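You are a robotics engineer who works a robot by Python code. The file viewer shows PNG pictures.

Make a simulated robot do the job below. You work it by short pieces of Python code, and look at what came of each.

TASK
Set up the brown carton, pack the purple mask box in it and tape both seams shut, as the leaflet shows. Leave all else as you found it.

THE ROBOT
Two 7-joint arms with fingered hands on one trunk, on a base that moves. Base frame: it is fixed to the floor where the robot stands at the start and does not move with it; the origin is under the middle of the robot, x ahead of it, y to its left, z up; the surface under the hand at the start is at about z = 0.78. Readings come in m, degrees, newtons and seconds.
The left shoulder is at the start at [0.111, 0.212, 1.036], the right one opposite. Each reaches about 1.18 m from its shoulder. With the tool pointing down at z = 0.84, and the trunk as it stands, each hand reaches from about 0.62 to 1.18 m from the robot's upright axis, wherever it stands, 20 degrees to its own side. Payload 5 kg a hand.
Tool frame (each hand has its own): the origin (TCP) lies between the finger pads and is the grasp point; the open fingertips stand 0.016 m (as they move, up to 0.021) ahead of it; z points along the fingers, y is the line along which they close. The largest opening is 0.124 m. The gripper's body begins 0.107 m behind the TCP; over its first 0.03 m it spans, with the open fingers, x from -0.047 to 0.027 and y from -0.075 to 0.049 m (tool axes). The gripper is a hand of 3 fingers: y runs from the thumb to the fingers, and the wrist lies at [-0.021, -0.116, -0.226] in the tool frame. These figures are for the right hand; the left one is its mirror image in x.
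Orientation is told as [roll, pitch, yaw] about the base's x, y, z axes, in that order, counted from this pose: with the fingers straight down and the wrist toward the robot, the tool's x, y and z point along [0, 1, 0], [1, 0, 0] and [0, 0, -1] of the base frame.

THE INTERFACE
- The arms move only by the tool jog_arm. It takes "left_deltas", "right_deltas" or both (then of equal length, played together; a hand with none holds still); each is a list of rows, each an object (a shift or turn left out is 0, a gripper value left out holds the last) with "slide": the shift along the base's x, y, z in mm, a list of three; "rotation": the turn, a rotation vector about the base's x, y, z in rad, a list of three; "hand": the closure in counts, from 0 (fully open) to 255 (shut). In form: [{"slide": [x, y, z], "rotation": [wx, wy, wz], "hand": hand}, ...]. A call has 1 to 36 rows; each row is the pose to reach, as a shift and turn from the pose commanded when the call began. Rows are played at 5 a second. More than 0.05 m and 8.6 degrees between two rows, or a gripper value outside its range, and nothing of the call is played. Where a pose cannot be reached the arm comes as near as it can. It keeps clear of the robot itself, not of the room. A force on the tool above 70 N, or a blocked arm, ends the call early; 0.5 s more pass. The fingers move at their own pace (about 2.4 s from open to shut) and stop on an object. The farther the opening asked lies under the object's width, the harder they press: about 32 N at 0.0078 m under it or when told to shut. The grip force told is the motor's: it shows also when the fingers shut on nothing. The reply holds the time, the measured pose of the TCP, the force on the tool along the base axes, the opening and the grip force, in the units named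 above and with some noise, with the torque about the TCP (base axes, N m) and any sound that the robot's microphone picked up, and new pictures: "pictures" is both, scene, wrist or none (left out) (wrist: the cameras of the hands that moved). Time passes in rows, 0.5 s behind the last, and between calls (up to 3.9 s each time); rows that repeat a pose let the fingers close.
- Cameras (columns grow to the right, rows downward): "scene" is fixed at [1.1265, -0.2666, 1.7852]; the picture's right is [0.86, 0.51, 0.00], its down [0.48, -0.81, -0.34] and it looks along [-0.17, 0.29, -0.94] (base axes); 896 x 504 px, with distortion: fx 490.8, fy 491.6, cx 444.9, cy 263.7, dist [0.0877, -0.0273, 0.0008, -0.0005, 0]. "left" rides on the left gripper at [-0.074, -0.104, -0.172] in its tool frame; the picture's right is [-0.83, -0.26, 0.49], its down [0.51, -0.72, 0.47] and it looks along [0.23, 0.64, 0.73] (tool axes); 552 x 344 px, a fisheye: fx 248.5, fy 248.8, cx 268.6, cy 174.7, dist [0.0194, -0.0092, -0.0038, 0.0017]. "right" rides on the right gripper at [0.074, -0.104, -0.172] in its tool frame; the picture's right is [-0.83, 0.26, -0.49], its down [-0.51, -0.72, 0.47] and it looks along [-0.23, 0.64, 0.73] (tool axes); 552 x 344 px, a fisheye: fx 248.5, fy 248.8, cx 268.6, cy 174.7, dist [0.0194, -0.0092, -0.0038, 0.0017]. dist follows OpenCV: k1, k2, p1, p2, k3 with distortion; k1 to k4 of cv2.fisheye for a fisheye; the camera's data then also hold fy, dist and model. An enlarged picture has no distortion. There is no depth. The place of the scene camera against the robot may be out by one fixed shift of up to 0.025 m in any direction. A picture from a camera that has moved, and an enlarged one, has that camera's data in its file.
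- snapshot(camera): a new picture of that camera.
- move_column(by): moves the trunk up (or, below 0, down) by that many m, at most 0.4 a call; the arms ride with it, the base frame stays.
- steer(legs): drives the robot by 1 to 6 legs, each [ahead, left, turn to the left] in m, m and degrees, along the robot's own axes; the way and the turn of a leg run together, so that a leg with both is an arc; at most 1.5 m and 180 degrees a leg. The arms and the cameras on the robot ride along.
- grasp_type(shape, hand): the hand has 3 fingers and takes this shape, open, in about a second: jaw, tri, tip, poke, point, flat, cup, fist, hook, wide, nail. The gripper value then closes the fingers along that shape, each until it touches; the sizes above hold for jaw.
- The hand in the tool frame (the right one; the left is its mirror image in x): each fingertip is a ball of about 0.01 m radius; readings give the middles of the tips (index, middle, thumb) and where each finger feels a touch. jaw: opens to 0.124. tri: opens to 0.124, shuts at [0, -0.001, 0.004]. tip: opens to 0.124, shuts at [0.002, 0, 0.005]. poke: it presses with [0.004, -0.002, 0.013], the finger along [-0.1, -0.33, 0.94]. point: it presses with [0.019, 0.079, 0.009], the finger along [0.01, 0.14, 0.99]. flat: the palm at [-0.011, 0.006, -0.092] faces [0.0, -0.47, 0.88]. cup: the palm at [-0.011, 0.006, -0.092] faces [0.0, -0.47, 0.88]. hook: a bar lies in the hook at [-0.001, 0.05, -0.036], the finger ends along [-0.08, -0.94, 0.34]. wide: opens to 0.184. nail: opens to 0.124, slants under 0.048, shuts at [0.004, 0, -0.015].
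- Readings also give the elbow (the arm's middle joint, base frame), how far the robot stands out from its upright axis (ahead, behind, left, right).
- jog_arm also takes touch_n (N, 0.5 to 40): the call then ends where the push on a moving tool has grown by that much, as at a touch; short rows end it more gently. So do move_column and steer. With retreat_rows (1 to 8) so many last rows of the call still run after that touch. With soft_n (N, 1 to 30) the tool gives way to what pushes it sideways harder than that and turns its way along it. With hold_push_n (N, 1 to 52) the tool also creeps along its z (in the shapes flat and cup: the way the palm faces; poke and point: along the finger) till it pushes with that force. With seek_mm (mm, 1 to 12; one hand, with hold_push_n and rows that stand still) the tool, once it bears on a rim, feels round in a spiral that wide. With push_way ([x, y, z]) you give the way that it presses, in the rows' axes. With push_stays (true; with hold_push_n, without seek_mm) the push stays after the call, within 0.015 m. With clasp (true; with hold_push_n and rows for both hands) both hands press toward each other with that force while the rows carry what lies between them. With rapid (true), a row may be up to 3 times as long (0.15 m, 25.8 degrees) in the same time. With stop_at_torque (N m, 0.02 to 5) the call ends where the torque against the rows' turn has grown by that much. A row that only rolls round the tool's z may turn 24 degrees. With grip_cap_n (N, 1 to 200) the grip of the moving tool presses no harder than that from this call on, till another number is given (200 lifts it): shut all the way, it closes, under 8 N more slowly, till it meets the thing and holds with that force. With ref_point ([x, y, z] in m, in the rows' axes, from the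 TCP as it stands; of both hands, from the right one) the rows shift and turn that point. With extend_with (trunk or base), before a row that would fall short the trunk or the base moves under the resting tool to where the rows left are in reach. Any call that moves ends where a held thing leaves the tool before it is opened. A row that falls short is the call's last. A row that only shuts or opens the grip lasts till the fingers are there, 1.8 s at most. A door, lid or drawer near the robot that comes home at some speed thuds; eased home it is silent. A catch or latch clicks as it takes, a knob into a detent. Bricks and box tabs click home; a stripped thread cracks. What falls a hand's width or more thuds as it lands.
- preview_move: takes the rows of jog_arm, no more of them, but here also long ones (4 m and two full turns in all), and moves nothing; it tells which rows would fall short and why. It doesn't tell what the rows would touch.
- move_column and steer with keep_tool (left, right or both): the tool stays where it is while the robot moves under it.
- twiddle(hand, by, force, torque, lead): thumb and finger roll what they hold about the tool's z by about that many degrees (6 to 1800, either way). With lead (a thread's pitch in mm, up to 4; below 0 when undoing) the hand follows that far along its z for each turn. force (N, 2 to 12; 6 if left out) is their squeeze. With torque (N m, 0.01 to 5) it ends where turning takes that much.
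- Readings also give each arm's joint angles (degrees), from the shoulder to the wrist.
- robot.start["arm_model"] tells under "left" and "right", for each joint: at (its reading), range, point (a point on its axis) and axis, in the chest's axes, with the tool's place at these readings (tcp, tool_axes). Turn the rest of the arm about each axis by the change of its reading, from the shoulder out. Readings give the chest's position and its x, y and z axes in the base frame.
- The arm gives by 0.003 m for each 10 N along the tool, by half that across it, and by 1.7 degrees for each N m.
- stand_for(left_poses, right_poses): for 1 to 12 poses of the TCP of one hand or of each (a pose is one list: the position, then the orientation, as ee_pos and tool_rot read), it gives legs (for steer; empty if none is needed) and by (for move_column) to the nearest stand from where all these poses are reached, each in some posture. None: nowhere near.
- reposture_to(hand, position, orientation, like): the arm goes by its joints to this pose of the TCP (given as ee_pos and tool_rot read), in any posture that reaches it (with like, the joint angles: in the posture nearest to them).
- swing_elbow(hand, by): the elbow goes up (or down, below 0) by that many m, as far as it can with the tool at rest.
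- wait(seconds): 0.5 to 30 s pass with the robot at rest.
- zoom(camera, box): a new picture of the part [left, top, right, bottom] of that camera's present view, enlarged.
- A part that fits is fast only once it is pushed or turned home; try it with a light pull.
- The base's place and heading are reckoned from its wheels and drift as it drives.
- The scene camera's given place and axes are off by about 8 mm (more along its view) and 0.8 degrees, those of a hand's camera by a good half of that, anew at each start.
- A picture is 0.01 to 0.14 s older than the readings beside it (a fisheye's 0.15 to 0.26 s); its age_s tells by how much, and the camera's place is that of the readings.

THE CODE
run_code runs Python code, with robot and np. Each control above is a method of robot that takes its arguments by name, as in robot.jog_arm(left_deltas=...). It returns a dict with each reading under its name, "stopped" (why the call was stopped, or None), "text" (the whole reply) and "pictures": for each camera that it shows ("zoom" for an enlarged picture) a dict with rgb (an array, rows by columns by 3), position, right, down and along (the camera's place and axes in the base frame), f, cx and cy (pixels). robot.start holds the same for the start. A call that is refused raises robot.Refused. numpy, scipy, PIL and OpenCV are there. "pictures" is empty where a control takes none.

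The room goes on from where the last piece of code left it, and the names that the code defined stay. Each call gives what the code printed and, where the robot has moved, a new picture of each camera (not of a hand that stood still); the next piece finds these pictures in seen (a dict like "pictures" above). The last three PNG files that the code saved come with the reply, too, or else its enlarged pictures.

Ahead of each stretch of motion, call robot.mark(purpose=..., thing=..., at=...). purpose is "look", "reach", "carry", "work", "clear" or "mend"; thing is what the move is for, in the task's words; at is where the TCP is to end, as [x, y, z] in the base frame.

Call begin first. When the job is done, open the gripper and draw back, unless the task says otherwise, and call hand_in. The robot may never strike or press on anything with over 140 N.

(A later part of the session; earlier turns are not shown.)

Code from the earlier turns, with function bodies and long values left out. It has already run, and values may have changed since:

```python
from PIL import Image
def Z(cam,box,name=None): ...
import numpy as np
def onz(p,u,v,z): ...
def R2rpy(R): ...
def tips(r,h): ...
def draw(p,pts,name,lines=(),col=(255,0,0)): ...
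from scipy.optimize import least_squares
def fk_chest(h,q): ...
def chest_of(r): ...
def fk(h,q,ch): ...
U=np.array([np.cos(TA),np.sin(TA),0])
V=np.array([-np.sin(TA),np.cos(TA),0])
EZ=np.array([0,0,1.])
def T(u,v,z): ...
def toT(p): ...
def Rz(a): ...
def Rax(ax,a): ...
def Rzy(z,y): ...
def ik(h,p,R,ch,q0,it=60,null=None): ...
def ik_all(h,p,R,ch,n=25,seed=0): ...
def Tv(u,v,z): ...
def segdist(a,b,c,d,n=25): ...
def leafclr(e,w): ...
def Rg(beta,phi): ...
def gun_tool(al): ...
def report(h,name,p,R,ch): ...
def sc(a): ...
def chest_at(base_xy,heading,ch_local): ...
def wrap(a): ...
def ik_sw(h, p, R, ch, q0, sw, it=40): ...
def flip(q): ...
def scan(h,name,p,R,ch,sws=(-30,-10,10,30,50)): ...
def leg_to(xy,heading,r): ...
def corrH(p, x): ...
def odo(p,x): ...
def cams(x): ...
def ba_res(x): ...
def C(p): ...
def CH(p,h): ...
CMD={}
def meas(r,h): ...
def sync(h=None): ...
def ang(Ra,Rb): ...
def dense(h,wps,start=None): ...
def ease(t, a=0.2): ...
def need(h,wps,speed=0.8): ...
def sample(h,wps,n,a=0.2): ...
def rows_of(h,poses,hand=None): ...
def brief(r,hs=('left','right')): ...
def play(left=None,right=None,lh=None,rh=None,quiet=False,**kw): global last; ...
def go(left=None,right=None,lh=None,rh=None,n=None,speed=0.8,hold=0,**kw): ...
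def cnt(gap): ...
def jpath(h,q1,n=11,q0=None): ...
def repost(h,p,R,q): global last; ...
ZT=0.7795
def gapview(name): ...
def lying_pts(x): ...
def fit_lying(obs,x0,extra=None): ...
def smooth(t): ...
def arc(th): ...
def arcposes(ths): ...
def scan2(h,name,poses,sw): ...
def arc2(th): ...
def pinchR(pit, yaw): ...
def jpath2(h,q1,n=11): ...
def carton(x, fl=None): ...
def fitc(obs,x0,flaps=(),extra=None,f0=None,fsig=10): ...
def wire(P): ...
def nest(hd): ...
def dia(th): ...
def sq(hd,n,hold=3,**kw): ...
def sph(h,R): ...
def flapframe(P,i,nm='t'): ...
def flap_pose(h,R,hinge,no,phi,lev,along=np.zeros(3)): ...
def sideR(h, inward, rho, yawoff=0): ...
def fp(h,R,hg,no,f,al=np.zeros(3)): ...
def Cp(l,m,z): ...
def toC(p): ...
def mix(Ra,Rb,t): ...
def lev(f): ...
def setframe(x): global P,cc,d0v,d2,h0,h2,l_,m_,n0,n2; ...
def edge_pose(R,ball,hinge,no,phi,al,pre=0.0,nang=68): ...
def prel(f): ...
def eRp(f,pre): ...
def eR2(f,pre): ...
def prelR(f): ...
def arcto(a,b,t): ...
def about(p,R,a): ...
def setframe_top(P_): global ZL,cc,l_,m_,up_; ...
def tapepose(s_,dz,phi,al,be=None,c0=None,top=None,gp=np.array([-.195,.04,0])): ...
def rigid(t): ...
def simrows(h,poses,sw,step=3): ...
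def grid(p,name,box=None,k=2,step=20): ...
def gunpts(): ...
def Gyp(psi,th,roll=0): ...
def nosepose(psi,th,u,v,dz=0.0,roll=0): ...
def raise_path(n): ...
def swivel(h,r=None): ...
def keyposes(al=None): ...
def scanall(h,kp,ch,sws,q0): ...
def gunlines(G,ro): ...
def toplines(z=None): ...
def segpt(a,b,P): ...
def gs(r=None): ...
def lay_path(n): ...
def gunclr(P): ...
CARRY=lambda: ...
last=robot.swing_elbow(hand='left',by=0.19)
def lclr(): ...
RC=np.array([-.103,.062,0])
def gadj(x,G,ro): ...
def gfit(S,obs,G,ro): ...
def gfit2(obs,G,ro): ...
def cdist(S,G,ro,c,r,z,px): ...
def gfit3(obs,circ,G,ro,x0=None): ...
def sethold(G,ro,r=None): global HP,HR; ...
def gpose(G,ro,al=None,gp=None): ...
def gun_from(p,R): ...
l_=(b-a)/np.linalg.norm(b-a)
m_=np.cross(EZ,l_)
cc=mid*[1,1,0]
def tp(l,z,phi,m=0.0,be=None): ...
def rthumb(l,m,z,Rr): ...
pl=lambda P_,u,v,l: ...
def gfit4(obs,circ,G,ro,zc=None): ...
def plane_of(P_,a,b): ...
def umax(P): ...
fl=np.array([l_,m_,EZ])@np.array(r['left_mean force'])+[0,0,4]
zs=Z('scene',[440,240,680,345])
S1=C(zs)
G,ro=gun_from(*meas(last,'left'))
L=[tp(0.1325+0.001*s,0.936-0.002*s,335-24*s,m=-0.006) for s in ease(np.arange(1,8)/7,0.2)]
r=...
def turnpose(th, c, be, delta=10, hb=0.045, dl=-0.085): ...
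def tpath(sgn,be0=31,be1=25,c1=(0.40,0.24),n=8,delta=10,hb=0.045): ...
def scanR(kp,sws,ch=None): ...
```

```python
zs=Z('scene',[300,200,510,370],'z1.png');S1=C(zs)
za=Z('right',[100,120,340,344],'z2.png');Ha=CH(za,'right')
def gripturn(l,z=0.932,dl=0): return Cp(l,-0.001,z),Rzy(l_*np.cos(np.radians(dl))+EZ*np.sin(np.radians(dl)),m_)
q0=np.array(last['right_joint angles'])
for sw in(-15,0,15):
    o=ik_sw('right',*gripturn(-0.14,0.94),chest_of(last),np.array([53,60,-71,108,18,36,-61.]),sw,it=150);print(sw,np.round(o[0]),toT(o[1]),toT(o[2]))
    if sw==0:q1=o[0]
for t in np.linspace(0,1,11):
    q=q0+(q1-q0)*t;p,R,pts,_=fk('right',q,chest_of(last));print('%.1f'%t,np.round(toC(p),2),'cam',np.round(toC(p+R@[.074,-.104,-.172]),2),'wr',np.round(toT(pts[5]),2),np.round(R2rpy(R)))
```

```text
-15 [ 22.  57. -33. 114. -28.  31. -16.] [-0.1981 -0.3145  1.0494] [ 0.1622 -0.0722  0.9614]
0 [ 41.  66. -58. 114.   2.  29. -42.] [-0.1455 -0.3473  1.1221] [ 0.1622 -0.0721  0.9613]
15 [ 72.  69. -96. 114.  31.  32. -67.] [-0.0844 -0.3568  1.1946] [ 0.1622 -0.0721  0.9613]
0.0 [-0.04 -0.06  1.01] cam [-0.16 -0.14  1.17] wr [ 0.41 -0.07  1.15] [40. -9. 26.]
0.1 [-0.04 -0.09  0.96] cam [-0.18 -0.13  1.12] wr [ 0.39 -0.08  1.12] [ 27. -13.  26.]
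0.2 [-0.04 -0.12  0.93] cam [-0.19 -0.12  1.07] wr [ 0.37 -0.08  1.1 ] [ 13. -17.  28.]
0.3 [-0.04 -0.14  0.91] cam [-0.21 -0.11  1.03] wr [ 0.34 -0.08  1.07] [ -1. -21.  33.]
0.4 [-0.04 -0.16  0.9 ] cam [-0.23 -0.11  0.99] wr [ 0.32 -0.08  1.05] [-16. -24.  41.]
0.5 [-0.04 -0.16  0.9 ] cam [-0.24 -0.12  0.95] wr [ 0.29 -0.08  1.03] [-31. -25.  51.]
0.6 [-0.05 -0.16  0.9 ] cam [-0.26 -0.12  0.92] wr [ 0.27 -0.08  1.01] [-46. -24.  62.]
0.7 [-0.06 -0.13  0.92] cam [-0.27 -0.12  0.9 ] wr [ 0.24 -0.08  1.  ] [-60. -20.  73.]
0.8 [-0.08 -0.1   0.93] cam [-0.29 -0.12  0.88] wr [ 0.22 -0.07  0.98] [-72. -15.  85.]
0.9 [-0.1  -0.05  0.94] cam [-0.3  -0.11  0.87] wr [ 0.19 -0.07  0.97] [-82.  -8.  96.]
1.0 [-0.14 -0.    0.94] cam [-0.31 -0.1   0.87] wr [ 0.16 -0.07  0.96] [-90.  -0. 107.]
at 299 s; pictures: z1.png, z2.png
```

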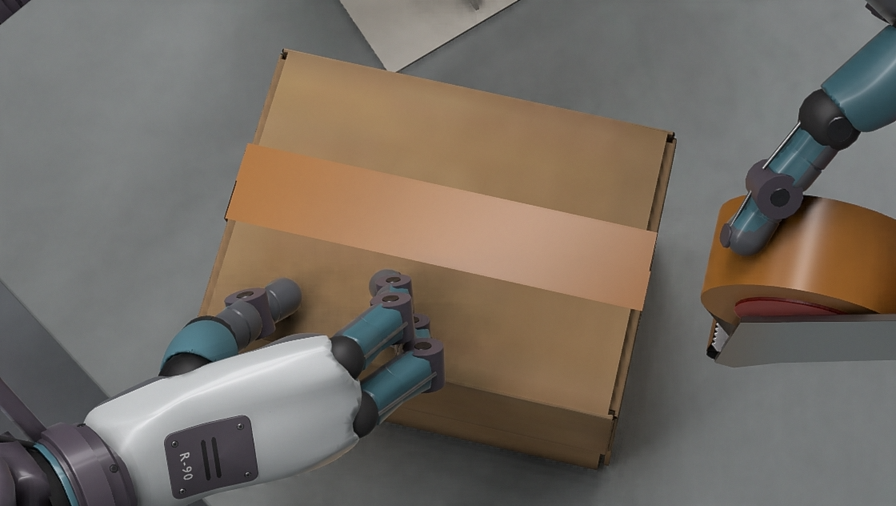

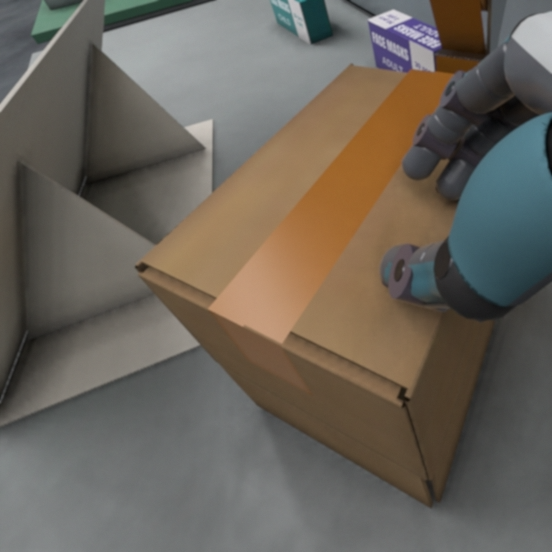

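```python
from scipy.interpolate import PchipInterpolator as PC
def arm4(h,q,W,sw,ch):
    def res(x):
        qq=np.r_[x,q[4:]];_,_,pts,_=fk(h,qq,ch);S_=pts[1];d=pts[5]-S_;d=d/np.linalg.norm(d)
        side=np.cross(EZ,d);side/=np.linalg.norm(side);up=np.cross(d,side)
        if h=='right':side=-side
        e=pts[3]-S_;return np.r_[(pts[5]-W)*100,0.2*(np.degrees(np.arctan2(e@up,e@side))-sw)]
    return np.r_[least_squares(res,q[:4]).x,q[4:]]
def wpath(h,ts,Ws,sws,Qs,n,a=0.2):
    fW,fS,fQ=PC(ts,np.array(Ws)),PC(ts,sws),PC(ts,np.array(Qs,float));q=np.array(last[h+'_joint angles']);ch=chest_of(last);out=[];qs=[]
    pm,Rm=CMD[h];p0,R0,_,_=fk(h,q,ch)
    for t in ease(np.arange(1,n+1)/n,a):
        q=arm4(h,np.r_[q[:4],fQ(t)],fW(t),float(fS(t)),ch);p,R,pts,_=fk(h,q,ch);out.append((p,R));qs.append(q)
    return out,qs
def boxd(X,lo,hi): d=np.maximum(np.maximum(np.array(lo)-X,X-np.array(hi)),0);return np.linalg.norm(d,axis=-1).min()
HP_R=np.array([[x,y,z] for x in(-.03,.025) for y,z in((.085,.01),(.09,-.04),(.05,-.11),(-.08,.01),(-.08,-.05),(-.075,-.11))]+[[.074,-.104,-.172],[.094,-.104,-.172]])
def rclr(P,qs=None,top=0.992):
    for i,(p,R) in enumerate(P):
        X=p+HP_R@R.T;W=p+R@[-.021,-.116,-.226];XT=np.array([toT(x) for x in X]);XC=np.array([toC(x) for x in X])
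        print(i,np.round(toC(p),2),'carton %.3f table %.3f nb %.3f wristnb %.3f'%(boxd(XC,[-.125,-.088,.78],[.123,.088,top]),boxd(XT,[0,0,0],[.76,1.3,ZT]),boxd(XT,[.16,-1,0],[.76,-.1,.85]),boxd(toT(W),[.16,-1,0],[.76,-.1,.85])),'' if qs is None else np.round(qs[i]).astype(int))
_,_,pts,_=fk('right',q0,chest_of(last));W0=pts[5];pg,Rg_=gripturn(-0.15,0.938);q1=ik_sw('right',pg,Rg_,chest_of(last),q1,0,it=150)[0];W1=fk('right',q1,chest_of(last))[2][5]
print(swivel('right'),q1)
PRt,qs=wpath('right',[0,.15,.45,.75,1],[W0,W0+[-0.005,-0.01,0.04],T(0.25,-0.16,1.19),T(0.16,-0.12,1.07),W1],[swivel('right'),-12,-8,-3,0],[q0[4:],q0[4:]+(q1[4:]-q0[4:])*.02,q0[4:]+(q1[4:]-q0[4:])*.35,q0[4:]+(q1[4:]-q0[4:])*.8,q1[4:]],32)
rclr(PRt[::2],qs[::2]);print(max(ang(a[1],b[1]) for a,b in zip([CMD['right']]+PRt,PRt)),max(np.linalg.norm(a[0]-b[0]) for a,b in zip([CMD['right']]+PRt,PRt)),PRt[0][0]-CMD['right'][0])
```

```text
-12.339450352552374 [ 37.5593  66.3388 -55.2505 114.581    0.9695  29.0307 -41.2915]
0 [-0.04 -0.06  1.01] carton 0.005 table 0.194 nb 0.216 wristnb 0.304 [ 76  54 -64  92 120 -51 -15]
1 [-0.04 -0.07  1.02] carton 0.008 table 0.202 nb 0.218 wristnb 0.312 [ 77  54 -64  93 120 -51 -15]
2 [-0.04 -0.07  1.04] carton 0.016 table 0.215 nb 0.223 wristnb 0.329 [ 78  55 -64  93 120 -50 -15]
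3 [-0.04 -0.09  1.04] carton 0.032 table 0.223 nb 0.220 wristnb 0.342 [ 79  56 -64  94 118 -49 -15]
4 [-0.05 -0.11  1.03] carton 0.027 table 0.213 nb 0.195 wristnb 0.341 [ 77  58 -62  97 113 -46 -16]
5 [-0.08 -0.15  1.03] carton 0.056 table 0.206 nb 0.158 wristnb 0.341 [ 70  64 -57 103 102 -39 -19]
6 [-0.11 -0.19  1.03] carton 0.085 table 0.212 nb 0.145 wristnb 0.341 [ 60  70 -48 110  90 -30 -22]
7 [-0.13 -0.22  1.05] carton 0.116 table 0.231 nb 0.150 wristnb 0.340 [ 50  73 -39 114  77 -22 -24]
8 [-0.13 -0.22  1.07] carton 0.120 table 0.246 nb 0.157 wristnb 0.322 [ 40  75 -32 118  63 -12 -27]
9 [-0.14 -0.2   1.07] carton 0.093 table 0.244 nb 0.159 wristnb 0.287 [ 30  74 -27 121  47  -2 -31]
10 [-0.14 -0.15  1.05] carton 0.063 table 0.216 nb 0.132 wristnb 0.246 [ 26  73 -29 122  33   8 -34]
11 [-0.14 -0.11  1.03] carton 0.034 table 0.179 nb 0.098 wristnb 0.210 [ 28  72 -35 121  22  15 -37]
12 [-0.14 -0.07  1.01] carton 0.000 table 0.145 nb 0.072 wristnb 0.176 [ 31  70 -42 119  13  21 -39]
13 [-0.15 -0.03  0.98] carton 0.004 table 0.112 nb 0.057 wristnb 0.144 [ 34  68 -49 117   6  25 -40]
14 [-0.15 -0.01  0.95] carton 0.011 table 0.089 nb 0.056 wristnb 0.123 [ 36  67 -53 116   3  28 -41]
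15 [-0.15 -0.    0.94] carton 0.014 table 0.077 nb 0.060 wristnb 0.113 [ 37  66 -55 115   1  29 -41]
8.985890392243302 0.026173621500390487 [ 0.0018 -0.0013  0.0103]
at 299 s; pictures: none, as the robot has not moved
```

```python
pg,Rg_=gripturn(-0.17,0.94);q1=ik_sw('right',pg,Rg_,chest_of(last),q1,0,it=150)[0];W1=fk('right',q1,chest_of(last))[2][5]
dq=q1[4:]-q0[4:]
PRt,qs=wpath('right',[0,.13,.42,.73,1],[W0,W0+[-0.005,-0.01,0.04],T(0.24,-0.15,1.19),T(0.135,-0.125,1.07),W1],[swivel('right'),-12,-8,-3,0],[q0[4:],q0[4:]+dq*.03,q0[4:]+dq*.35,q0[4:]+dq*.78,q1[4:]],36,0.14)
rclr(PRt[20::3],qs[20::3]);print(max(ang(a[1],b[1]) for a,b in zip([CMD['right']]+PRt,PRt)))
Gh=Rz(8);roh=np.array([1.135,0.728,0.8085])-Gh@RC;print(toT(roh))
W=[tp(0.17,0.985,303,m=0.06),gpose(Gyp(100,90,14),T(0.52,0.55,0.985)),gpose(Gyp(85,80,6),T(0.48,0.77,0.95)),gpose(Gyp(45,42,0),T(0.485,0.97,0.875)),gpose(Gyp(12,4,0),roh+[-0.003,0,0.026]),gpose(Gh,roh+[0,0,0.007])]
print(need('left',W,1.0));PL=sample('left',W,36,0.16);A=np.array(list(gunclr(PL)));print(A[:,1:].min(0),umax(PL))
print(max(ang(a[1],b[1]) for a,b in zip(PL,PL[1:])),max(np.linalg.norm(a[0]-b[0]) for a,b in zip(PL,PL[1:])))
print(robot.preview_move(left_deltas=rows_of('left',PL),right_deltas=rows_of('right',PRt))['text'])
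simrows('left',PL,-5,step=4)
```

```text
0 [-0.16 -0.18  1.06] carton 0.086 table 0.238 nb 0.156 wristnb 0.284 [ 21  74 -19 123  46  -2 -30]
1 [-0.17 -0.13  1.04] carton 0.055 table 0.206 nb 0.123 wristnb 0.236 [ 16  73 -20 124  30   9 -33]
2 [-0.17 -0.09  1.02] carton 0.022 table 0.166 nb 0.085 wristnb 0.198 [ 19  71 -29 123  18  17 -35]
3 [-0.17 -0.04  0.99] carton 0.022 table 0.128 nb 0.056 wristnb 0.159 [ 24  70 -38 120   7  24 -37]
4 [-0.17 -0.01  0.95] carton 0.032 table 0.095 nb 0.047 wristnb 0.126 [ 29  68 -46 117   0  28 -39]
5 [-0.17 -0.    0.94] carton 0.035 table 0.083 nb 0.050 wristnb 0.114 [ 31  67 -49 116  -2  30 -39]
7.092723666709296
[0.5186 1.0327 0.8085]
33
[0.007 0.139 0.029 0.03  0.084] 0.7338476745132154
6.473611466363779 0.04010360608753467
every row is in reach
left fingertips at the last pose, as now bent (base frame): [[1.106, 0.673, 0.816], [1.124, 0.667, 0.831], [1.121, 0.784, 0.817]]
right fingertips at the last pose, as now bent (base frame): [[0.78, -0.105, 0.933], [0.78, -0.106, 0.957], [0.796, -0.163, 0.94]]
0 [ 99  41 -84  90  67 -48 116] tcp [0.6  0.33 1.09] wrist [0.46 0.47 1.25] elb [0.15 0.78 1.26] clr 0.21 0.30
4 [ 98  50 -82 106  52 -51 124] tcp [0.54 0.37 1.12] wrist [0.38 0.49 1.27] elb [0.1  0.84 1.27] clr 0.23 0.26
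8 [ 87  66 -73 113  46 -39 108] tcp [0.5  0.51 1.12] wrist [0.31 0.63 1.25] elb [-0.02  0.92  1.25] clr 0.20 0.19
12 [ 59  78 -45 108  77 -28  59] tcp [0.46 0.66 1.1 ] wrist [0.28 0.79 1.23] elb [-0.13  0.96  1.24] clr 0.20 0.14
16 [ 36  79 -22  95 115 -35   0] tcp [0.42 0.78 1.06] wrist [0.27 0.93 1.2 ] elb [-0.17  0.97  1.23] clr 0.26 0.14
20 [ 42  78 -27  82 125 -50 -39] tcp [0.4  0.87 1.01] wrist [0.28 1.01 1.18] elb [-0.15  0.96  1.22] clr 0.32 0.18
24 [ 47  75 -33  72 123 -60 -69] tcp [0.38 0.94 0.96] wrist [0.29 1.06 1.15] elb [-0.14  0.96  1.21] clr 0.35 0.24
28 [  40   73  -27   66  125  -61 -103] tcp [0.38 0.99 0.91] wrist [0.26 1.1  1.11] elb [-0.14  0.95  1.19] clr 0.37 0.30
32 [  41   69  -28   56  128  -63 -134] tcp [0.38 1.04 0.85] wrist [0.25 1.14 1.04] elb [-0.13  0.94  1.16] clr 0.38 0.34
35 [  44   67  -31   50  131  -65 -144] tcp [0.38 1.05 0.82] wrist [0.25 1.15 1.01] elb [-0.12  0.93  1.15] clr 0.37 0.36
at 299 s; pictures: scene
```

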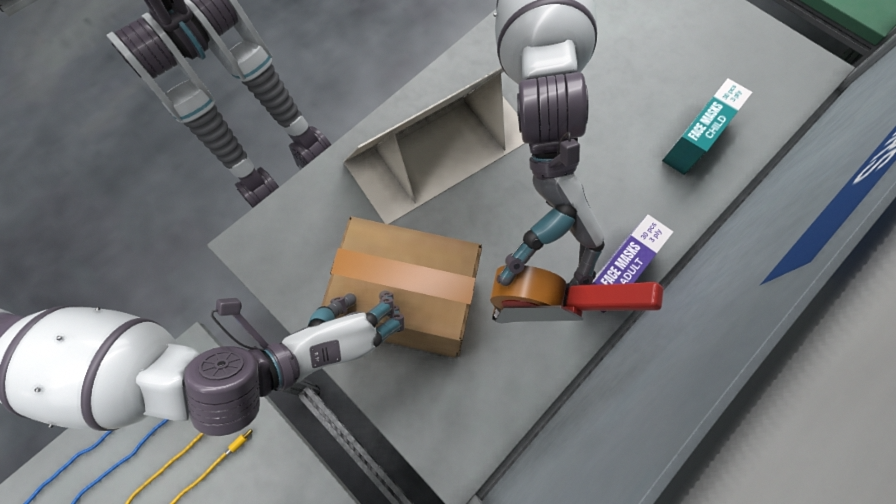

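```python
robot.mark(purpose='carry',thing='tape gun (back to its place); right hand to the carton end',at=[float(x) for x in PL[-1][0]])
r=play(left=PL,right=PRt,rh=[None]*12+[0]*24)
zs=Z('scene',[570,0,730,120],'z1.png')
```

```text
t 307.4 stopped None
  left T [0.381  1.0438 0.8254] rot [38.3, -0.3, -98.0] err mm [-0.6 -2.   2.9] 0.3deg F [-0.  -0.6 -3.7] M [ 0.01  0.03 -0.02] gap 0.1064 grip 31.6 elb [-0.11  0.94  1.18] q [  54   72  -54   52  146  -60 -149]
  right T [0.2721 0.1277 0.9413] rot [-89.8, -0.4, 106.3] err mm [1.5 0.1 1.3] 0.5deg F [ 0.3 -0.2  0. ] M [ 0.03  0.01 -0.01] gap 0.1213 grip 0.1 elb [-0.23 -0.32  1.05] q [ 15  58 -26 117 -29  33 -16]
  * left_touch [[-0.0061, 0.0462, 0.0083], [0.0176, 0.0503, 0.0067], [-0.0049, -0.052, 0.0059]]
  * left joints allow a turn about the tool's z of [60.0, -130.0]
  * right joints allow a turn about the tool's z of [160.0, -40.0]
at 307 s; pictures: scene, right, left, z1.png
```

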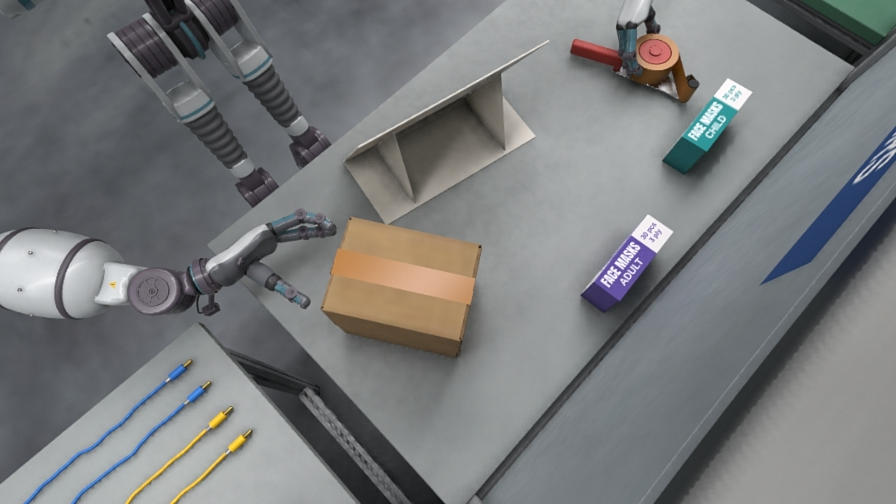

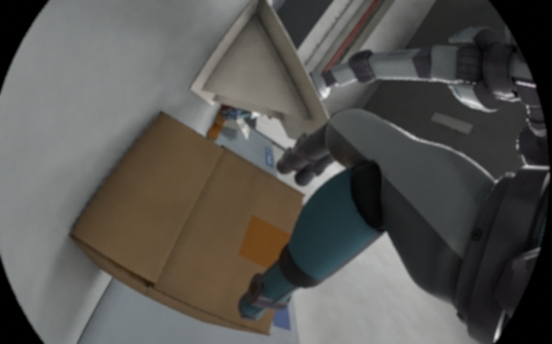

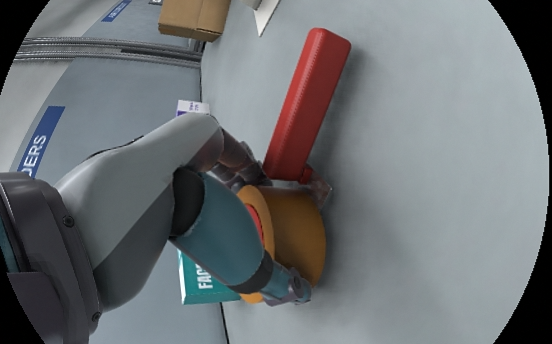

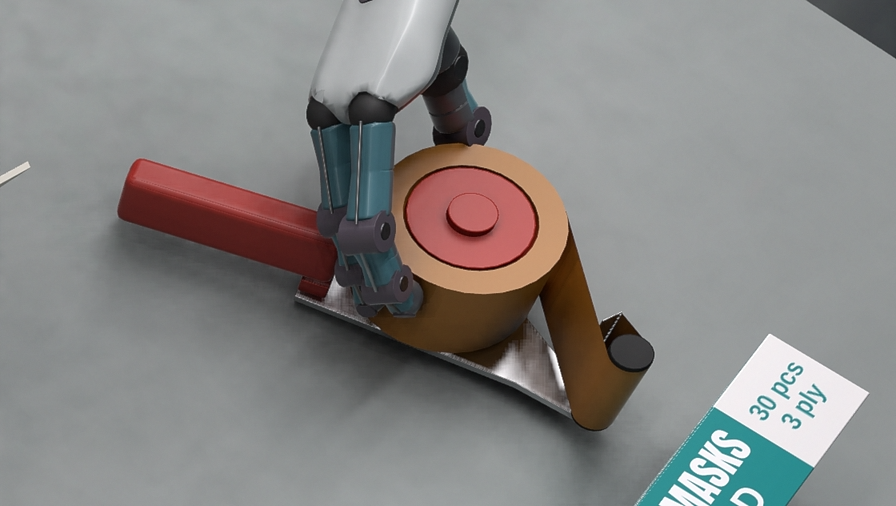

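```python
p0,R0=CMD['left']
r=play(left=[(p0-[0,0,d],R0) for d in np.arange(0.003,0.0161,0.0026)],touch_n=4.0);sync('right')
robot.mark(purpose='clear',thing='tape gun',at=[float(x) for x in CMD['left'][0]+[0,0,0.06]])
r=play(left=[CMD['left']]*3,lh=0)
robot.mark(purpose='reach',thing='brown carton',at=[float(x) for x in gripturn(-0.085)[0]])
last=robot.grasp_type(shape='wide',hand='right');brief(last);print(last['right_fingertips'])
zs=Z('scene',[240,180,500,380]);S1=C(zs);draw(S1,list(tips(last,'right')),'z1.png',toplines())
za=Z('right',[60,90,340,344],'z2.png');Ha=CH(za,'right')
zg=Z('scene',[570,0,730,120],'z3.png')
```

```text
t 309.0 stopped stopped in row 5 (left hand): the force on the tool changed by as much as was asked; the commanded pose now lies on the row's line, as far along as the tool got
  left T [0.3811 1.0444 0.8187] rot [37.9, -0.3, -97.8] err mm [0. 0. 0.] 0.2deg F [ 0.8 -0.8 -0.3] M [-0.04  0.22  0.02] gap 0.1064 grip 31.8 elb [-0.11  0.94  1.17] q [  48   69  -44   50  139  -62 -146]
  * left_touch [[-0.0059, 0.0479, 0.0082], [0.0169, 0.0496, 0.007], [-0.0042, -0.052, 0.0061]]
  * left joints allow a turn about the tool's z of [60.0, -130.0]
  * stopped in row 5 (left hand) the force on the tool changed by as much as was asked; the commanded pose now lies on the row's line, as far along as the tool got
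t 310.8 stopped None
  left T [0.3817 1.0449 0.8179] rot [38.4, -0.3, -97.9] err mm [ 0.6  0.5 -0.8] 0.4deg F [-0.4  0.1  0.6] M [ 0.02 -0.    0.02] gap 0.1224 grip 0.0 elb [-0.11  0.94  1.16] q [  48   69  -44   50  140  -62 -147]
  * left_mean force [-0.19, -0.13, 0.15]
  * right_mean force [0.03, 0.02, 0.01]
  * left joints allow a turn about the tool's z of [60.0, -130.0]
t 311.7 stopped None
  left T [0.3817 1.0449 0.818 ] rot [38.4, -0.3, -97.9] err mm [ 0.6  0.5 -0.7] 0.4deg F [-0.3  0.7  0.5] M [-0.01  0.05 -0.01] gap 0.1224 grip 0.1 elb [-0.11  0.94  1.17] q [  48   69  -44   50  140  -62 -147]
  right T [0.2713 0.1263 0.941 ] rot [-89.8, -0.4, 106.3] err mm [-0.3 -0.2  0.2] 0.0deg F [-0.   0.1  1. ] M [ 0.01  0.   -0.02] gap 0.1771 grip 0.2 elb [-0.23 -0.32  1.06] q [ 15  58 -26 116 -29  33 -16]
[[0.01, 0.1012, -0.0168], [-0.0163, 0.1013, -0.0165], [0.0, -0.1023, -0.0174]]
at 312 s; pictures: scene, right, left, z1.png, z2.png, z3.png
```

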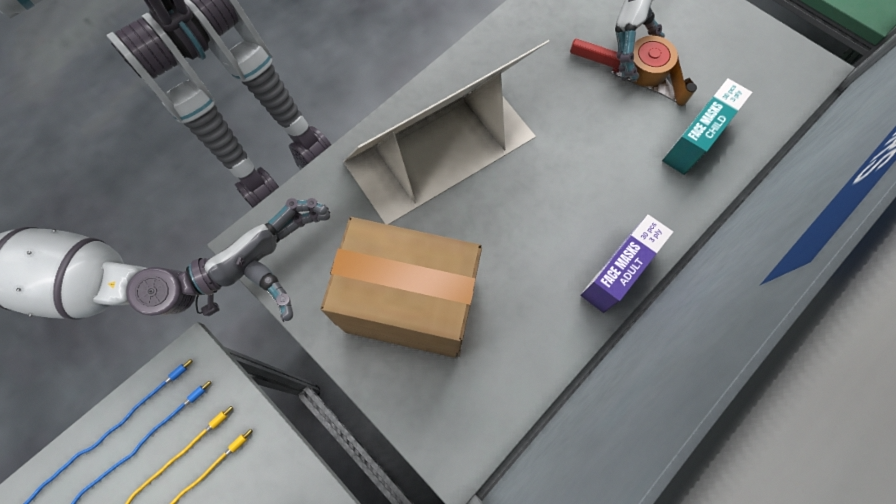

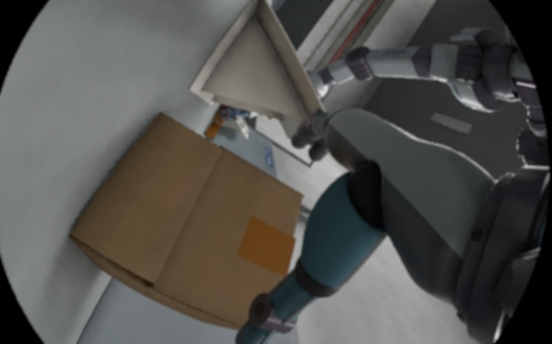

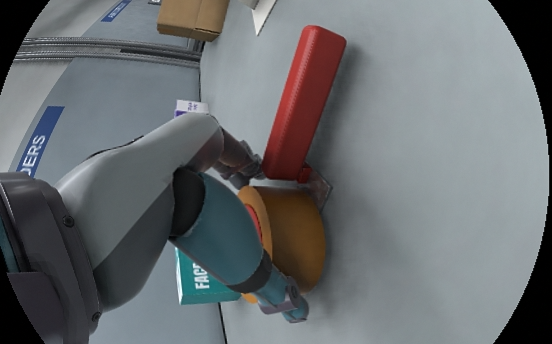

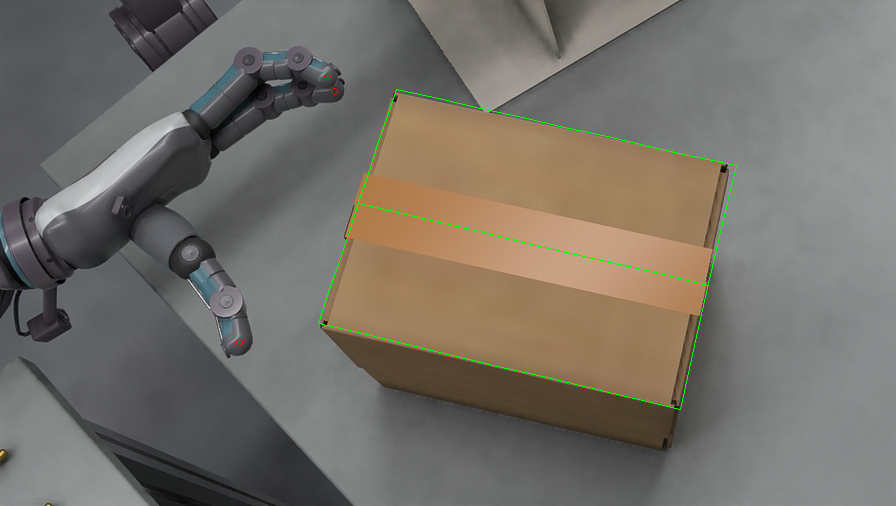

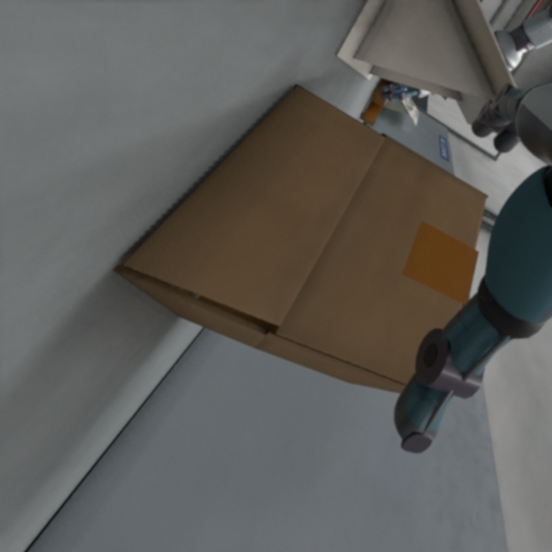

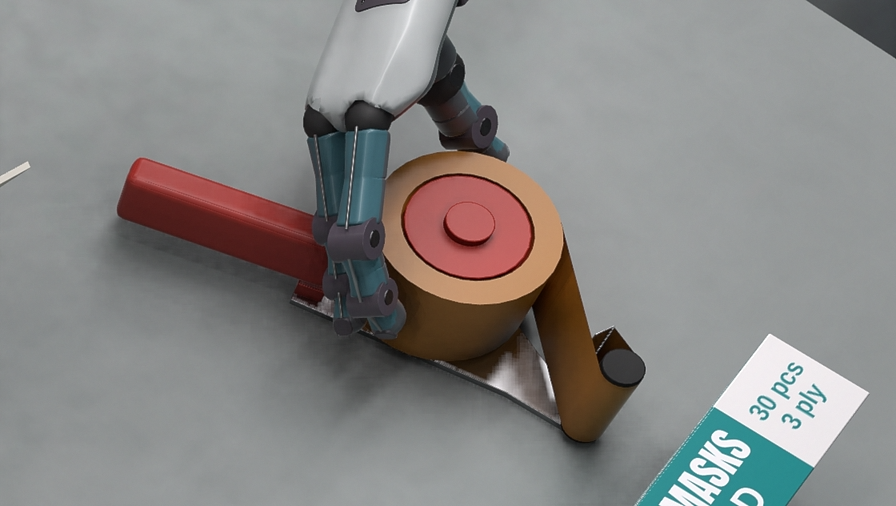

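```python
zs=Z('scene',[300,200,510,370]);S1=C(zs)
cn=[onz(S1,*px,0.992) for px in [(283,49),(676,134)]]
Image.fromarray(zs['rgb']).save('z1.png')
HB=0.076
def axis_pose(th,c,be,pitch=0,pre=0.0,lean=35):
    # c: centre point of the turning axis; returns right and left TCP poses
    b=Tv(np.cos(np.radians(be)),np.sin(np.radians(be)),0);mm=np.cross(EZ,b)
    RR=Rax(mm,pitch)@Rax(b,th)@Rzy(b,mm)
    tR=np.array([[.009,.06,.005],[-.016,.06,.005],[0,-.061,.003]])@RR.T
    d=np.sort(tR@b)[::-1];front=0.5*((tR[2]@b)+max(tR[0]@b,tR[1]@b))+0.010
    mid=0.5*(tR[2]+0.5*(tR[0]+tR[1]));mid=mid-(mid@b)*b
    pR=c+(-0.123+pre-front)*b-mid
    RL=sideR('left',-b,lean);tL=RL@np.array([-.008,.011,.005])
    pL=c+(0.123-pre+0.010)*b-tL
    return (pR,RR),(pL,RL)
c0=Cp(-0.0015,0,0.992-HB);be0=np.degrees(np.arctan2(l_@V,l_@U))
def turn_state(s):
    th=180*smooth((s-0.10)/0.76)
    z=float(PC([0,.16,.4,.62,.85,1],[0.916,0.985,1.02,1.01,0.925,0.866])(s))
    off=np.sin(np.pi*s)*(0.03*l_-0.02*m_)
    c=(c0*(1-s)+T(0.40,0.22,0)*s)*[1,1,0]+off+z*EZ
    pitch=6*(1-smooth(th/50))+16*smooth((th-115)/65)
    return th,c,be0+(30-be0)*s,pitch
KP=[(('%.2f'%s),axis_pose(*turn_state(s))) for s in np.linspace(0,1,11)]
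def scanH(h,kp,sw,q0=None):
    q=np.array(last[h+'_joint angles'] if q0 is None else q0,float);sx=1 if h=='right' else -1
    for nm,(p,R) in kp:
        o=ik_sw(h,p,R,chest_of(last),q,sw,it=150)
        if o is None:print('   ',nm,'none');continue
        q=o[0];print('   %-5s'%nm,np.round(q).astype(int),'elb',np.round(toT(o[1]),2),'wr',np.round(toT(o[2]),2),'cam',np.round(toT(p+R@[sx*.074,-.104,-.172]),2),'clr %.2f %.2f'%(leafclr(o[1],o[2]),leafclr(o[2],p)))
for sw in(-20,0):print('R',sw);scanH('right',[(n,k[0]) for n,k in KP],sw)
for sw in(0,20):print('L',sw);scanH('left',[(n,k[1]) for n,k in KP[::5]],sw,[100,35,-90,70,130,-60,0])
print(swivel('right'),swivel('left'))
```

```text
R -20
   0.00  [ 19  54 -28 114 -44  33   1] elb [-0.21 -0.3   1.03] wr [ 0.16 -0.07  0.96] cam [ 0.2  -0.04  0.86] clr 0.39 0.23
   0.10  [ 22  56 -27 117 -47  32   9] elb [-0.2  -0.31  1.04] wr [ 0.17 -0.07  1.01] cam [ 0.21 -0.04  0.91] clr 0.39 0.22
   0.20  [ 23  56 -27 117 -36  31   8] elb [-0.19 -0.31  1.05] wr [ 0.18 -0.07  1.02] cam [ 0.21 -0.03  0.92] clr 0.39 0.21
   0.30  [ 23  55 -30 114  -4  34  -8] elb [-0.19 -0.3   1.03] wr [ 0.18 -0.06  0.98] cam [0.2  0.01 0.9 ] clr 0.39 0.21
   0.40  [ 24  52 -37 112  30  41 -17] elb [-0.18 -0.29  1.01] wr [ 0.17 -0.03  0.93] cam [0.17 0.07 0.89] clr 0.36 0.21
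   0.50  [ 27  51 -48 114  63  51 -20] elb [-0.17 -0.28  1.01] wr [0.13 0.03 0.9 ] cam [0.13 0.13 0.92] clr 0.30 0.21
   0.60  [ 33  51 -59 120  94  63 -19] elb [-0.15 -0.28  1.01] wr [0.09 0.08 0.92] cam [0.11 0.17 0.99] clr 0.25 0.20
   0.70  [ 40  53 -66 130 126  73 -20] elb [-0.12 -0.28  1.03] wr [0.06 0.12 0.98] cam [0.11 0.17 1.06] clr 0.23 0.19
   0.80  [ 43  52 -71 131 139  80 -11] elb [-0.1  -0.28  1.03] wr [0.05 0.13 0.98] cam [0.12 0.17 1.06] clr 0.22 0.18
   0.90  [ 42  51 -74 128 137  80  -6] elb [-0.11 -0.27  1.02] wr [0.04 0.14 0.95] cam [0.12 0.17 1.03] clr 0.21 0.18
   1.00  [ 40  50 -76 124 134  79  -2] elb [-0.12 -0.27  1.01] wr [0.03 0.14 0.91] cam [0.1  0.17 0.99] clr 0.21 0.19
R 0
   0.00  [ 41  66 -59 114  -6  26 -31] elb [-0.14 -0.35  1.12] wr [ 0.17 -0.07  0.96] cam [ 0.2  -0.04  0.86] clr 0.39 0.23
   0.10  [ 46  68 -60 117  -6  23 -26] elb [-0.13 -0.35  1.15] wr [ 0.17 -0.07  1.01] cam [ 0.21 -0.04  0.91] clr 0.39 0.22
   0.20  [ 48  69 -60 117   5  26 -29] elb [-0.13 -0.36  1.15] wr [ 0.18 -0.07  1.02] cam [ 0.21 -0.03  0.92] clr 0.39 0.21
   0.30  [ 47  66 -63 114  30  38 -37] elb [-0.12 -0.35  1.13] wr [ 0.18 -0.06  0.98] cam [0.2  0.01 0.9 ] clr 0.39 0.21
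   0.40  [ 48  62 -69 112  53  53 -35] elb [-0.11 -0.33  1.1 ] wr [ 0.17 -0.03  0.93] cam [0.17 0.07 0.89] clr 0.36 0.21
   0.50  [ 52  58 -80 114  77  68 -27] elb [-0.08 -0.31  1.09] wr [0.13 0.03 0.9 ] cam [0.13 0.13 0.92] clr 0.30 0.21
   0.60  [ 60  56 -92 120 102  80 -16] elb [-0.05 -0.3   1.1 ] wr [0.09 0.08 0.92] cam [0.11 0.17 0.99] clr 0.25 0.20
   0.70  [  69   55 -100  130  131   88   -8] elb [-0.02 -0.3   1.12] wr [0.06 0.12 0.98] cam [0.11 0.17 1.06] clr 0.23 0.19
   0.80  [  72   53 -104  131  145   91    3] elb [ 0.   -0.28  1.12] wr [0.05 0.13 0.98] cam [0.12 0.17 1.06] clr 0.22 0.18
   0.90  [  69   51 -106  128  144   92    8] elb [ 0.   -0.27  1.11] wr [0.04 0.14 0.95] cam [0.12 0.17 1.03] clr 0.21 0.18
   1.00  [  66   50 -107  124  141   92   11] elb [-0.   -0.27  1.09] wr [0.03 0.14 0.91] cam [0.1  0.17 0.99] clr 0.21 0.19
L 0
   0.00  [ 93  22 -90  49 134 -64 -37] elb [0.21 0.65 1.2 ] wr [0.6  0.47 1.09] cam [0.51 0.41 1.1 ] clr 0.13 0.34
   0.50  [100  21 -90  46 136 -70 -34] elb [0.22 0.63 1.25] wr [0.63 0.47 1.19] cam [0.54 0.41 1.2 ] clr 0.20 0.36
   1.00  [ 90  22 -90  48 134 -63 -41] elb [0.2  0.64 1.17] wr [0.59 0.47 1.04] cam [0.5  0.41 1.05] clr 0.10 0.34
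L 20
   0.00  [ 101   21 -112   49  156  -59  -45] elb [0.22 0.64 1.25] wr [0.6  0.47 1.09] cam [0.51 0.41 1.1 ] clr 0.17 0.34
   0.50  [ 108   19 -111   46  157  -66  -41] elb [0.23 0.62 1.3 ] wr [0.63 0.47 1.19] cam [0.54 0.41 1.2 ] clr 0.24 0.36
   1.00  [  98   20 -112   48  156  -59  -49] elb [0.22 0.63 1.22] wr [0.59 0.47 1.04] cam [0.5  0.41 1.05] clr 0.14 0.34
-14.12636811358649 3.5030137794959026
at 312 s; pictures: z1.png
```

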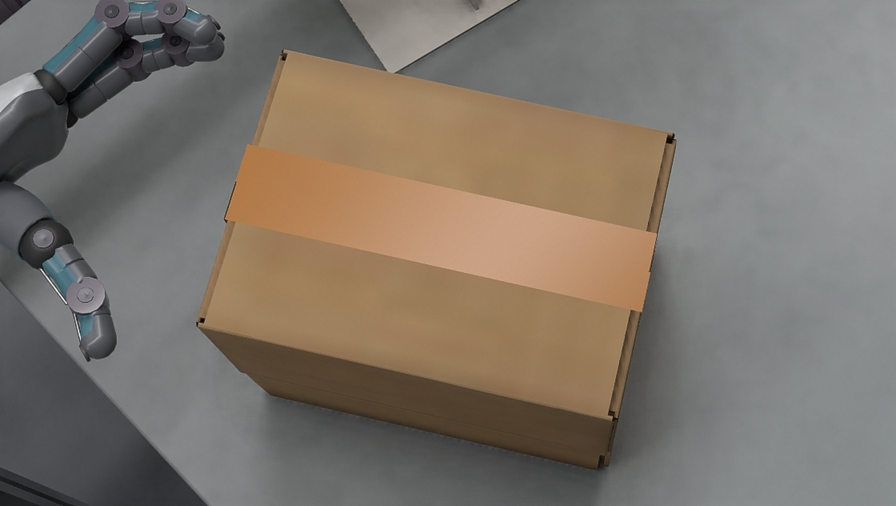

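```python
def pivL(c,be,lean,rot,yaw=0,pre=0):
    b=Tv(np.cos(np.radians(be)),np.sin(np.radians(be)),0)
    RL=Rz(yaw)@Rax(b,rot)@sideR('left',-b,lean);return c+(0.133-pre)*b-RL@np.array([-.008,.011,.005]),RL
ce=T(0.40,0.22,0.858)
for lean,rot,yaw in((30,0,0),(30,25,0),(30,-25,0),(30,0,25),(30,-15,25),(30,0,-25),(25,20,25)):
    print(lean,rot,yaw);scanH('left',[('sw%d'%35,pivL(ce,30,lean,rot,yaw))],35,[100,22,-110,49,156,-59,-45])
```

```text
30 0 0
   sw35  [ 105   19 -128   53  171  -51  -56] elb [0.23 0.62 1.27] wr [0.57 0.47 1.04] cam [0.48 0.4  1.04] clr 0.17 0.33
30 25 0
   sw35  [ 103    8 -127   37  149  -69  -32] elb [0.24 0.53 1.26] wr [0.62 0.39 1.08] cam [0.53 0.32 1.08] clr 0.19 0.36
30 -25 0
   sw35  [ 100   23 -128   54 -160  -52  -92] elb [0.21 0.66 1.23] wr [0.54 0.52 0.97] cam [0.45 0.46 0.98] clr 0.11 0.30
30 0 25
   sw35  [ 110   27 -131   74  169  -21  -38] elb [0.21 0.69 1.31] wr [0.49 0.47 1.04] cam [0.44 0.38 1.04] clr 0.16 0.25
30 -15 25
   sw35  [ 107   30 -131   78 -141  -17  -96] elb [0.19 0.71 1.29] wr [0.46 0.5  1.  ] cam [0.4  0.4  1.01] clr 0.12 0.21
30 0 -25
    sw35 none
25 20 25
   sw35  [ 110   19 -129   64  140  -40   -4] elb [0.23 0.63 1.31] wr [0.54 0.42 1.09] cam [0.49 0.32 1.07] clr 0.21 0.31
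at 312 s; pictures: none, as the robot has not moved
```

```python
cn=[onz(S1,*px,0.989) for px in [(283,49),(677,136),(619,418),(197,324)]];print([np.round(toC(x),4) for x in cn])
ctr=np.mean(cn,0);d=(cn[1]+cn[2]-cn[0]-cn[3]);d[2]=0;l_=d/np.linalg.norm(d);m_=np.cross(EZ,l_);cc=ctr*[1,1,0];be0=np.degrees(np.arctan2(l_@V,l_@U));print(be0,toT(cc),[np.round(toC(x),4) for x in cn])
c0=Cp(0,0,0.916)
def both(th,c,be,pitch,pre): return axis_pose(th,c,be,pitch,pre)[0],pivL(c,be,28,18,4,pre)
robot.mark(purpose='reach',thing='brown carton (both end walls)',at=[float(x) for x in both(0,c0,be0,6,0)[1][0]])
last=robot.grasp_type(shape='jaw',hand='right')
aR,aL=both(0,c0,be0,6,-0.018)
p0,R0=CMD['left']
W=[(p0+[-0.01,0,0.07],R0),(T(0.44,0.88,1.04),mix(R0,aL[1],0.3)),(T(0.53,0.55,1.06),mix(R0,aL[1],0.75)),(aL[0]+[0,0,0.085]+0.008*l_,aL[1])]
PL=sample('left',W,27);print(need('left',W))
PRr=[CMD['right']]*17+sample('right',[aR],10)
print(robot.preview_move(left_deltas=rows_of('left',PL),right_deltas=rows_of('right',PRr))['text']);simrows('left',PL,10,step=4)
```

```text
[array([-0.1247,  0.0861,  0.989 ]), array([0.1186, 0.0874, 0.989 ]), array([ 0.1225, -0.0845,  0.989 ]), array([-0.1217, -0.0886,  0.989 ])]
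31.50948509124835 [0.4148 0.2151 0.    ] [array([-0.1225,  0.0874,  0.989 ]), array([0.1209, 0.0859, 0.989 ]), array([ 0.1229, -0.0859,  0.989 ]), array([-0.1214, -0.0874,  0.989 ])]
32
every row is in reach
left fingertips at the last pose, as now bent (base frame): [[1.115, -0.09, 0.982], [1.134, -0.08, 0.97], [1.074, 0.039, 1.024]]
right fingertips at the last pose, as now bent (base frame): [[0.776, -0.062, 0.905], [0.778, -0.059, 0.93], [0.818, -0.2, 0.915]]
0 [  54   71  -55   51  146  -60 -149] tcp [0.38 1.04 0.82] wrist [0.25 1.15 1.01] elb [-0.11  0.95  1.19] clr 0.38 0.36
4 [  57   79  -55   62  144  -59 -138] tcp [0.37 1.04 0.91] wrist [0.24 1.14 1.1 ] elb [-0.14  0.97  1.24] clr 0.41 0.34
8 [ 116   78 -108   76  132  -57  -99] tcp [0.43 0.92 1.03] wrist [0.34 1.01 1.25] elb [-0.1   0.96  1.33] clr 0.35 0.24
12 [ 118   66 -109   79  123  -59  -67] tcp [0.47 0.77 1.05] wrist [0.43 0.86 1.29] elb [-0.01  0.92  1.35] clr 0.30 0.19
16 [ 115   50 -104   73  121  -65  -42] tcp [0.52 0.6  1.06] wrist [0.52 0.7  1.3 ] elb [0.1  0.84 1.35] clr 0.28 0.25
20 [ 111   33 -102   61  124  -69  -27] tcp [0.55 0.44 1.05] wrist [0.59 0.55 1.27] elb [0.19 0.73 1.33] clr 0.27 0.31
24 [ 107   20 -101   50  127  -71  -19] tcp [0.55 0.33 1.01] wrist [0.62 0.44 1.23] elb [0.23 0.63 1.3 ] clr 0.25 0.34
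26 [ 106   19 -101   49  127  -71  -19] tcp [0.55 0.31 1.01] wrist [0.62 0.43 1.22] elb [0.23 0.62 1.3 ] clr 0.24 0.35
at 313 s; pictures: scene, right
```

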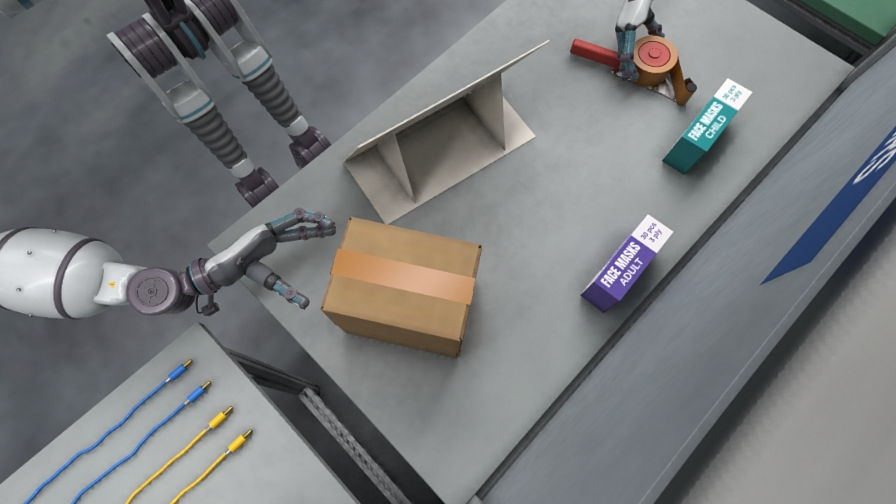

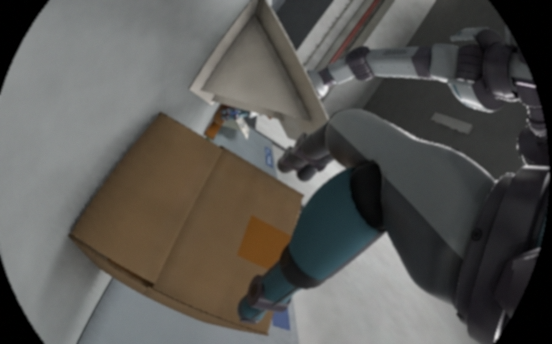

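```python
PL=sample('left',W,30);PRr=[CMD['right']]*20+sample('right',[aR],10)
r=play(left=PL,right=PRr,lh=[0]*7+[248]*23,rh=[None]*20+[45]*10)
print(swivel('left'),lclr(),last['left_fingertips'],last['right_fingertips'])
```

```text
t 320.0 stopped None
  left T [0.5523 0.3106 1.0034] rot [-27.8, 17.8, -68.6] err mm [ 0.3 -1.4 -1.6] 0.3deg F [-0.4  0.1  0.6] M [0.03 0.01 0.01] gap 0.0432 grip 0.1 elb [0.22 0.61 1.2 ] q [ 92  17 -65  50  95 -84 -13]
  right T [0.2832 0.1351 0.9152] rot [-84.1, 0.1, 107.0] err mm [1.5 1.  0.5] 0.3deg F [-0.3 -0.1 -0.7] M [-0.01  0.02  0.02] gap 0.104 grip 0.1 elb [-0.2  -0.33  1.06] q [ 21  60 -34 115 -33  31  -9]
  * left joints allow a turn about the tool's z of [30.0, -120.0]
  * right joints allow a turn about the tool's z of [150.0, -30.0]
-24.28201570945558 (np.float64(0.16039096685939636), np.float64(0.1651131318036983), np.float64(0.3454550711872654)) [[-0.0083, 0.0647, 0.0058], [0.0149, 0.0122, 0.0056], [0.0003, -0.0197, 0.0039]] [[0.0075, 0.0595, 0.0048], [-0.0159, 0.0606, 0.0046], [0.0004, -0.0618, 0.0034]]
at 320 s; pictures: scene, right, left
```

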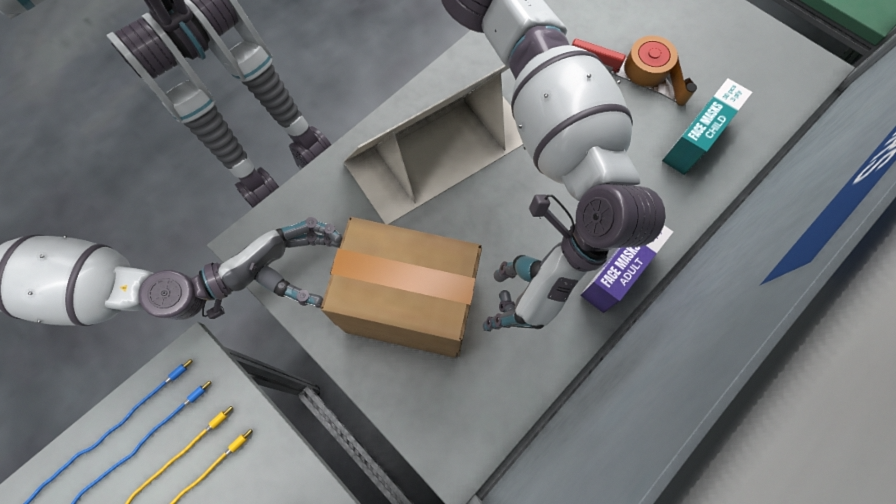

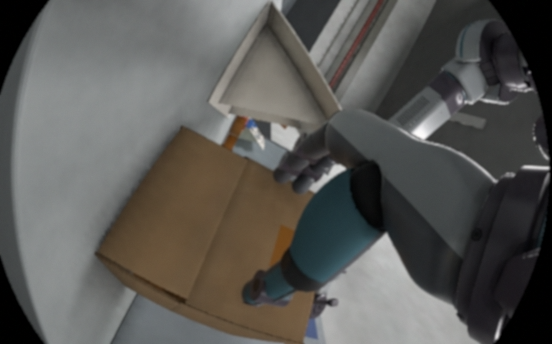

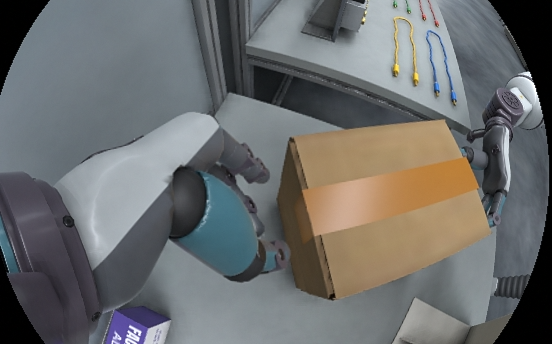

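```python
last=robot.swing_elbow(hand='left',by=0.15);brief(last,['left']);print(swivel('left'))
PL=sample('left',[aL],10)
r=play(left=PL+[aL]*3,lh=[190]*3+[248]*10)
print(swivel('left'),lclr(),last['left_fingertips']);print([np.round(toC(t),4) for h in('left','right') for t in tips(last,h)])
```

```text
t 324.3 stopped None
  left T [0.5525 0.3107 1.0033] rot [-27.8, 17.8, -68.6] err mm [ 0.5 -1.3 -1.7] 0.3deg F [ 0.  -0.2 -0.6] M [0.01 0.02 0.  ] gap 0.0191 grip 0.1 elb [0.23 0.59 1.35] q [ 114   16 -124   49  150  -64  -26]
31.87346221537653
t 327.2 stopped None
  left T [0.5442 0.3078 0.9182] rot [-27.8, 17.8, -68.6] err mm [-1.  -0.1 -1.8] 0.3deg F [ 0.5 -0.3  0.1] M [0.   0.03 0.01] gap 0.0025 grip 0.1 elb [0.23 0.6  1.27] q [ 104   16 -112   46  136  -64  -25]
  * left_mean force [0.01, -0.11, -0.22]
  * right_mean force [-0.26, -0.2, -0.17]
  * left joints allow a turn about the tool's z of [20.0, -120.0]
20.048223632981973 (np.float64(0.20836580497328286), np.float64(0.23147897147644952), np.float64(0.3555467741990623)) [[-0.0083, 0.0107, 0.0051], [0.0161, 0.0111, 0.0051], [0.0, -0.0128, 0.0031]]
[array([0.1498, 0.0006, 0.9143]), array([0.1711, 0.0053, 0.9034]), array([0.1564, 0.0242, 0.9195]), array([-0.1499,  0.0602,  0.9066]), array([-0.1477,  0.0613,  0.9299]), array([-0.151 , -0.0611,  0.9141])]
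at 327 s; pictures: scene, left
```

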